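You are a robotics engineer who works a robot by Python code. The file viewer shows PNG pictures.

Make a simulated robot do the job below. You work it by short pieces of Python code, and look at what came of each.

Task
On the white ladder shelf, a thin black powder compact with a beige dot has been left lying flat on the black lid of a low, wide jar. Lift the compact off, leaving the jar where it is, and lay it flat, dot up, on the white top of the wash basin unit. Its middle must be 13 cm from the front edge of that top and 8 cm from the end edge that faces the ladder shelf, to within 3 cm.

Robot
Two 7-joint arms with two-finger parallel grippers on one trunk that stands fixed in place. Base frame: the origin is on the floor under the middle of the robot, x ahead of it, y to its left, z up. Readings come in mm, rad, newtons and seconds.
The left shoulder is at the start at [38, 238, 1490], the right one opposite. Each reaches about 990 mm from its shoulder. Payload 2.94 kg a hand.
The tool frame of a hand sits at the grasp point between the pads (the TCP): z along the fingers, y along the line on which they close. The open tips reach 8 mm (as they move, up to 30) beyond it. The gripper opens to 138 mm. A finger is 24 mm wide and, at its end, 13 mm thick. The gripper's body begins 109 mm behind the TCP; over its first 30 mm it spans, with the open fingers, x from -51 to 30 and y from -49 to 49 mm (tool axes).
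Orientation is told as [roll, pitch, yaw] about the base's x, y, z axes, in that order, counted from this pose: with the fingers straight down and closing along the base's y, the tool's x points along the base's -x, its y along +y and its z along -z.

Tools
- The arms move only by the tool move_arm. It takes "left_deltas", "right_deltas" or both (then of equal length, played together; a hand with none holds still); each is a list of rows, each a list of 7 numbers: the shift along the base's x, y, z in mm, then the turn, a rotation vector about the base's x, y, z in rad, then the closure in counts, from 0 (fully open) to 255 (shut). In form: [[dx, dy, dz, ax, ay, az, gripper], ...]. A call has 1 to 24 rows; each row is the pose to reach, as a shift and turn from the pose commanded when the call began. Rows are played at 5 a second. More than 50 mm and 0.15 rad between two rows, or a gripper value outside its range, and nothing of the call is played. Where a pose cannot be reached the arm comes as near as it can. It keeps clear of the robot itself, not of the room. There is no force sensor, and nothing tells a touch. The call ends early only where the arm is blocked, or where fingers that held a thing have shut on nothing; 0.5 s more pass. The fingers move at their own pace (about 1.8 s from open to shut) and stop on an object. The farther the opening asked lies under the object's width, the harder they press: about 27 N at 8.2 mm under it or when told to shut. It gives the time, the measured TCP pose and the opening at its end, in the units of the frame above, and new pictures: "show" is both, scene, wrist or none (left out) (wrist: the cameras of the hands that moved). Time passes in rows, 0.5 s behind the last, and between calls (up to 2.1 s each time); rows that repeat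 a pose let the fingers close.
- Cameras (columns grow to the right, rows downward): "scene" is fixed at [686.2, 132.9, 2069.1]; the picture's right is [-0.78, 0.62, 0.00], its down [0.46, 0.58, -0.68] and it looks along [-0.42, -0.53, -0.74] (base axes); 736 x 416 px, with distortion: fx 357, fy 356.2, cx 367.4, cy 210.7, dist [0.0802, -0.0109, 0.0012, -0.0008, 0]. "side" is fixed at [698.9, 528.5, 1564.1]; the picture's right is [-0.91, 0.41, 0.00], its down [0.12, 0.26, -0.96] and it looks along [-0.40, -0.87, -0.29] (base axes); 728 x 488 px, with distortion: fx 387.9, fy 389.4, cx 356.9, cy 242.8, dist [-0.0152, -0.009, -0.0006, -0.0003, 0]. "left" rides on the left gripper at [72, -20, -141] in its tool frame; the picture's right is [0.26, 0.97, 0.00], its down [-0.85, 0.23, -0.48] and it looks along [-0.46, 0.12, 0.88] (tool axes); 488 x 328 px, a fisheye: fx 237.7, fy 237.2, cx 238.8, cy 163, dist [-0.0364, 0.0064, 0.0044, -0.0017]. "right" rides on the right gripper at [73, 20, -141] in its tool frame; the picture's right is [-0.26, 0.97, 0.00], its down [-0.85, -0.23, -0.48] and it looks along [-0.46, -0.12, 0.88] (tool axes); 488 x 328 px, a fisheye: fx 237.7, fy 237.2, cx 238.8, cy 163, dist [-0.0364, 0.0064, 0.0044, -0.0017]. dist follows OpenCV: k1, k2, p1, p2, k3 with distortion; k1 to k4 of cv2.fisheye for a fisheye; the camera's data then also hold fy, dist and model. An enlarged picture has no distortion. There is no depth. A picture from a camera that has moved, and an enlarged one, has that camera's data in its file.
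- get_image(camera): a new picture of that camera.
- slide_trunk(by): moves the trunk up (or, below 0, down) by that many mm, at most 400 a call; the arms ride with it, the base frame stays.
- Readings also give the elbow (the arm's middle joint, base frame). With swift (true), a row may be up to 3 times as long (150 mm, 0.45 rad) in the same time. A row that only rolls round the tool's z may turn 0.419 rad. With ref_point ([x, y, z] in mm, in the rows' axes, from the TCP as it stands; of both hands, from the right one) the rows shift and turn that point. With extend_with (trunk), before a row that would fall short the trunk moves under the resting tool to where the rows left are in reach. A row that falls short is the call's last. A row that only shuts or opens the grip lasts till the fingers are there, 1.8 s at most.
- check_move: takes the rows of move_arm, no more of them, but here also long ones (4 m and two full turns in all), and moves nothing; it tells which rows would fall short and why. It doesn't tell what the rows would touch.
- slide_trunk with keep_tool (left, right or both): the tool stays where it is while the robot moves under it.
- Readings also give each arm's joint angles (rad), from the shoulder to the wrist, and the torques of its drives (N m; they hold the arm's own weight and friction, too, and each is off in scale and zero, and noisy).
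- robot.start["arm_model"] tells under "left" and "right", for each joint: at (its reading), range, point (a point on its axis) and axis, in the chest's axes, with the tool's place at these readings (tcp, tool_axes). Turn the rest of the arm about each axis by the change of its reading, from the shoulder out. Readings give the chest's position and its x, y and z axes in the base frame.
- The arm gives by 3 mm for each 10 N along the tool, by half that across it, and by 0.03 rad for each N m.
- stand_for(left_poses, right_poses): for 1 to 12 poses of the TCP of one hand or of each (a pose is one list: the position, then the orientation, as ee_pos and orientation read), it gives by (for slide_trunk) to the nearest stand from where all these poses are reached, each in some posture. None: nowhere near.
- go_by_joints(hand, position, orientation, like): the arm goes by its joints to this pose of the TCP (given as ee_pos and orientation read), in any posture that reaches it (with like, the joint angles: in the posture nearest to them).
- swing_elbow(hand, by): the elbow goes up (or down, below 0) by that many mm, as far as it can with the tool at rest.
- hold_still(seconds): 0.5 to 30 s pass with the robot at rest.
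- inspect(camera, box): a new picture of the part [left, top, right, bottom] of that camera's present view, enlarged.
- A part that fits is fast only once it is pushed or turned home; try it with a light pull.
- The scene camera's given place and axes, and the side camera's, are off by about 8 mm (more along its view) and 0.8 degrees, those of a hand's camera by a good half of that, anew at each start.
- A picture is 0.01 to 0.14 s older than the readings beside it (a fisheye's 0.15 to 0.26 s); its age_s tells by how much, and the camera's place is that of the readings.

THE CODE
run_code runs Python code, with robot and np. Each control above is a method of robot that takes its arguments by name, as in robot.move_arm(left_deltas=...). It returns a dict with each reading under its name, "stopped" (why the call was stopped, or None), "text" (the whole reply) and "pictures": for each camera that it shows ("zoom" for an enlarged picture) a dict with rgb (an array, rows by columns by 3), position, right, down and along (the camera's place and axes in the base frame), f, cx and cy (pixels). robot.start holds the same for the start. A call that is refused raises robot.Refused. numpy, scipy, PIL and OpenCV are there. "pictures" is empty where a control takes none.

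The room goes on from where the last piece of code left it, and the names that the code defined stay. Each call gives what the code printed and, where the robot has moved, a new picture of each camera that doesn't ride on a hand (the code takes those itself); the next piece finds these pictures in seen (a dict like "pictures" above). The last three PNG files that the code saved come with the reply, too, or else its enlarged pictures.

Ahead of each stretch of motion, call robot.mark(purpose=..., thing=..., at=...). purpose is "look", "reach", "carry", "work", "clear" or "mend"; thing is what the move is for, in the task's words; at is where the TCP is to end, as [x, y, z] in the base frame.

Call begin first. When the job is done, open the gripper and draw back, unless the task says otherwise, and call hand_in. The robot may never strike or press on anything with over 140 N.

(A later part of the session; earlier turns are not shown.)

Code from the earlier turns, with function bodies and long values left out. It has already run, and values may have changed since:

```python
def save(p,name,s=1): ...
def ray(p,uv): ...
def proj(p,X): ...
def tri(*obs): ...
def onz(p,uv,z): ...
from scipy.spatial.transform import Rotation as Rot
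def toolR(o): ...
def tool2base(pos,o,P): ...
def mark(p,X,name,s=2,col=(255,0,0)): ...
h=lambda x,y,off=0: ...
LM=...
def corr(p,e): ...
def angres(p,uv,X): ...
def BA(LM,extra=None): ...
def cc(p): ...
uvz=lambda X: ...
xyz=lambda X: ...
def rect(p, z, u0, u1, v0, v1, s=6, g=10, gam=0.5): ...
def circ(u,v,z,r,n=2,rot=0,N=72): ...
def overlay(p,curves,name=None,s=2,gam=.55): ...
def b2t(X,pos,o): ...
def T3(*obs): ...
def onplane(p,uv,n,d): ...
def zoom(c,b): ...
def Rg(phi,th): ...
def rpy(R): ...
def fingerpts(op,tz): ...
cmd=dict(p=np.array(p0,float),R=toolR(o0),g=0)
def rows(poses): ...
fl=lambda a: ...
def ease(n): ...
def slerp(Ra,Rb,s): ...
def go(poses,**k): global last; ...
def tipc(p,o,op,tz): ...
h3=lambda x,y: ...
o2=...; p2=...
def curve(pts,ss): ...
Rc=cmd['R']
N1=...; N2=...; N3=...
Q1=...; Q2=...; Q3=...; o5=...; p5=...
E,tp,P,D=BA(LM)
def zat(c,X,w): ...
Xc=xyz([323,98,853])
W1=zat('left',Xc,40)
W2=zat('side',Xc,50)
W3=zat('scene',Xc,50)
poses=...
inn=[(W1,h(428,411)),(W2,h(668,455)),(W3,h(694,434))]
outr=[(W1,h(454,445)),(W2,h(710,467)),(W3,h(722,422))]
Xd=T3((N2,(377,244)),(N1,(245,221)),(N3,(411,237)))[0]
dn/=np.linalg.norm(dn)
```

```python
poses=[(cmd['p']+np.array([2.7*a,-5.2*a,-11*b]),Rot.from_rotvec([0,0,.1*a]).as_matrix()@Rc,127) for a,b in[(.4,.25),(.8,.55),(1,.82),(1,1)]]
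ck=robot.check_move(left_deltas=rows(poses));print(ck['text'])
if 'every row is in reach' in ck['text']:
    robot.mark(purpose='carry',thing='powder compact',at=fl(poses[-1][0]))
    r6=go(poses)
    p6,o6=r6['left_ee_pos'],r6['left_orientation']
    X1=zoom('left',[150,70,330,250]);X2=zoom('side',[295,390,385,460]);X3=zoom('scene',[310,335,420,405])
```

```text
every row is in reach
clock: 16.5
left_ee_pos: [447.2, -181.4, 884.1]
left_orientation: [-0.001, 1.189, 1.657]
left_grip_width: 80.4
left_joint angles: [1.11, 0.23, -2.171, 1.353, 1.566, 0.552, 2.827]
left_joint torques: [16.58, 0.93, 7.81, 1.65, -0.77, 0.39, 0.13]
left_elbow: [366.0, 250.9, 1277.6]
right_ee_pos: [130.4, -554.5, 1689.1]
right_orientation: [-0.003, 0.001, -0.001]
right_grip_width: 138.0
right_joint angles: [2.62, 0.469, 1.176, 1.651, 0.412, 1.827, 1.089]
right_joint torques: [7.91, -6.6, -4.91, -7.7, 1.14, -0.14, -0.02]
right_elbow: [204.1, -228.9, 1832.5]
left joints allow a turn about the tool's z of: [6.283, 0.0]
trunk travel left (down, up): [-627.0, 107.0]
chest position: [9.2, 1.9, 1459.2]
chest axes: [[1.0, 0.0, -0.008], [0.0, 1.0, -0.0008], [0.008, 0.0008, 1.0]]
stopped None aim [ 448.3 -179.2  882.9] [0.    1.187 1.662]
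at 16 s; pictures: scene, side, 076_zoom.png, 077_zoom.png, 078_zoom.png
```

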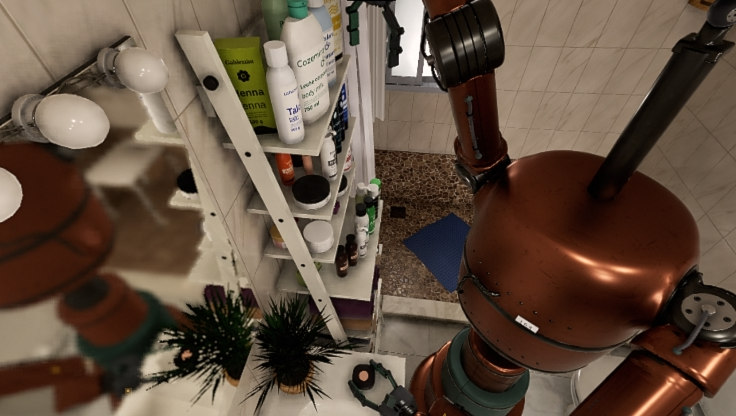

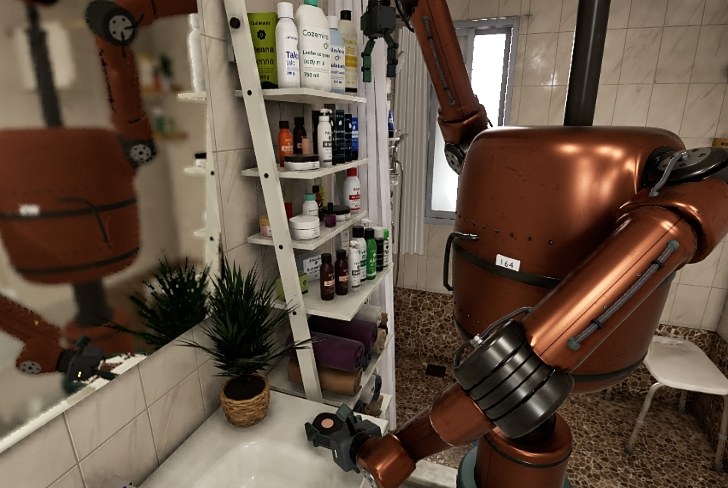

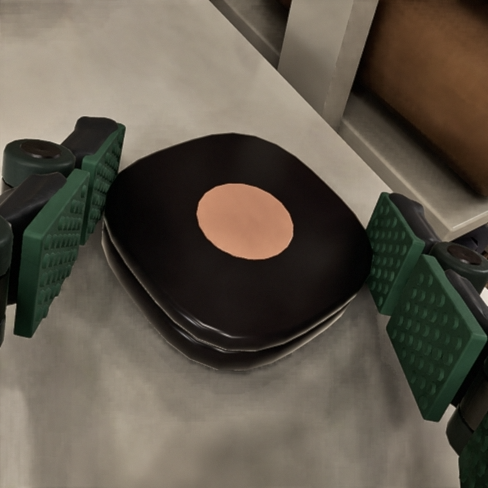

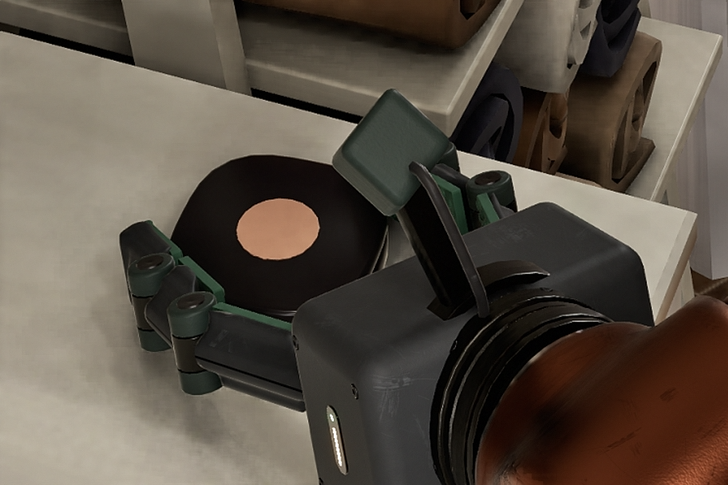

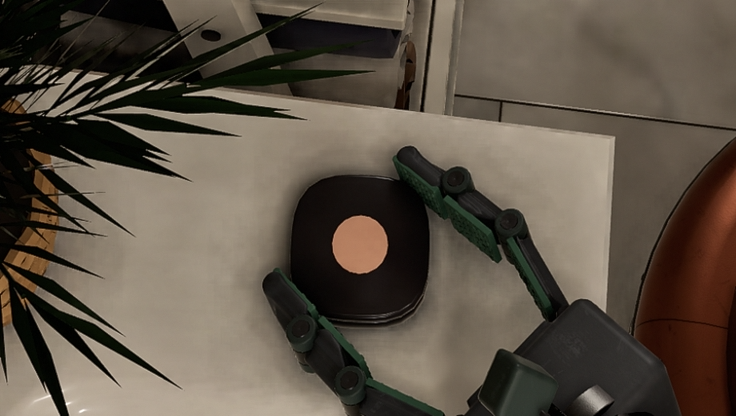

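```python
Xd=uvz(T3((X2,(278,229)),(X3,(360,244)))[0]);print(Xd,'from front',Xd[0]-323.4,'from end',Xd[1]-99.2,'height',Xd[2]-858)
back=[(cmd['p']+np.array(a,float),cmd['R'],g) for a,g in[((0,3,5),55),((-1,14,14),45),((-4,34,26),30),((-11,60,42),15),((-20,86,60),0),((-28,106,78),0),((-32,116,88),0)]]
ck=robot.check_move(left_deltas=rows(back));print(ck['text'])
if Xd[2]-858<21.5 and 'every row is in reach' in ck['text']:
    robot.mark(purpose='clear',thing='powder compact',at=fl(back[-1][0]))
    r7=go([(cmd['p'],cmd['R'],60)]+back,show='wrist')
    Y1=zoom('side',[295,390,385,460]);Y2=zoom('scene',[310,335,420,405]);Y3=zoom('scene',[270,150,360,230])
```

```text
[452.7 179.  875.9] from front 129.3 from end 79.8 height 17.899999999999977
every row is in reach
clock: 19.1
left_ee_pos: [414.3, -63.7, 971.2]
left_orientation: [0.002, 1.186, 1.664]
left_grip_width: 137.6
left_joint angles: [1.21, 0.641, -2.138, 1.874, 1.649, 0.503, 2.573]
left_joint torques: [16.2, 4.73, 8.59, 5.57, -0.98, 0.8, 0.0]
left_elbow: [373.6, 380.8, 1362.3]
right_ee_pos: [132.2, -554.7, 1689.4]
right_orientation: [-0.003, 0.001, -0.001]
right_grip_width: 138.0
right_joint angles: [2.62, 0.469, 1.176, 1.649, 0.412, 1.829, 1.089]
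right_joint torques: [8.44, -6.78, -4.89, -7.9, 1.1, -0.06, -0.05]
right_elbow: [203.3, -229.0, 1829.5]
left joints allow a turn about the tool's z of: [5.585, -0.349]
trunk travel left (down, up): [-627.0, 107.0]
chest position: [9.9, 0.3, 1457.8]
chest axes: [[1.0, -0.0001, -0.0083], [0.0001, 1.0, -0.0003], [0.0083, 0.0003, 1.0]]
stopped None aim [416.3 -63.2 970.9] [0.    1.187 1.662]
at 19 s; pictures: scene, side, 082_zoom.png, 083_zoom.png, 084_zoom.png
```

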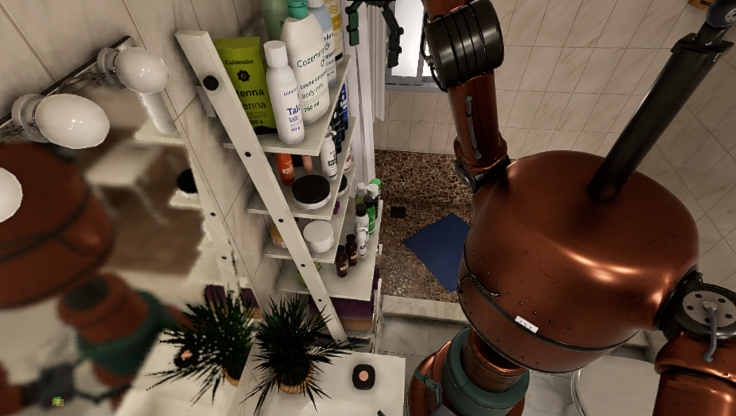

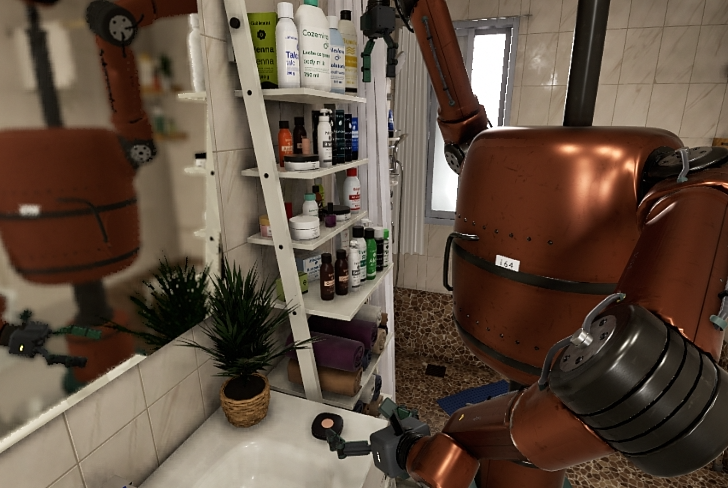

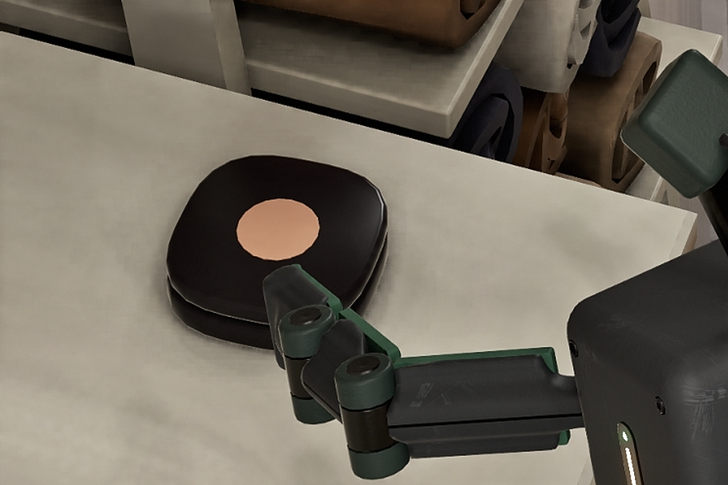

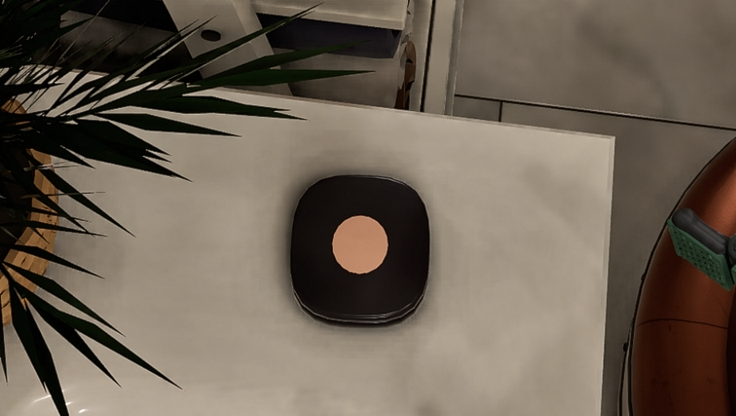

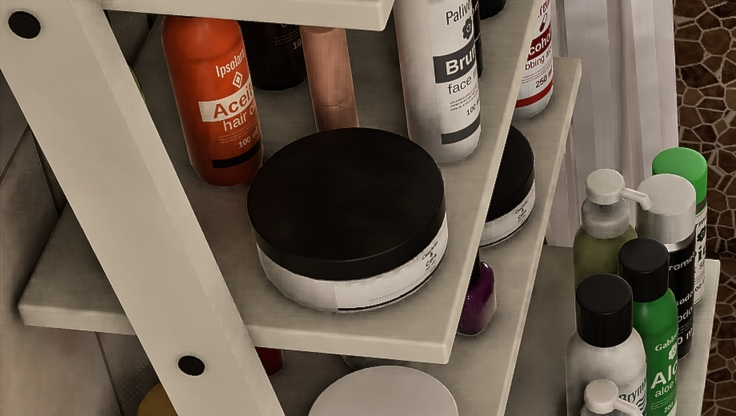

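Request:
hand_in()

```text
Handed in.
```

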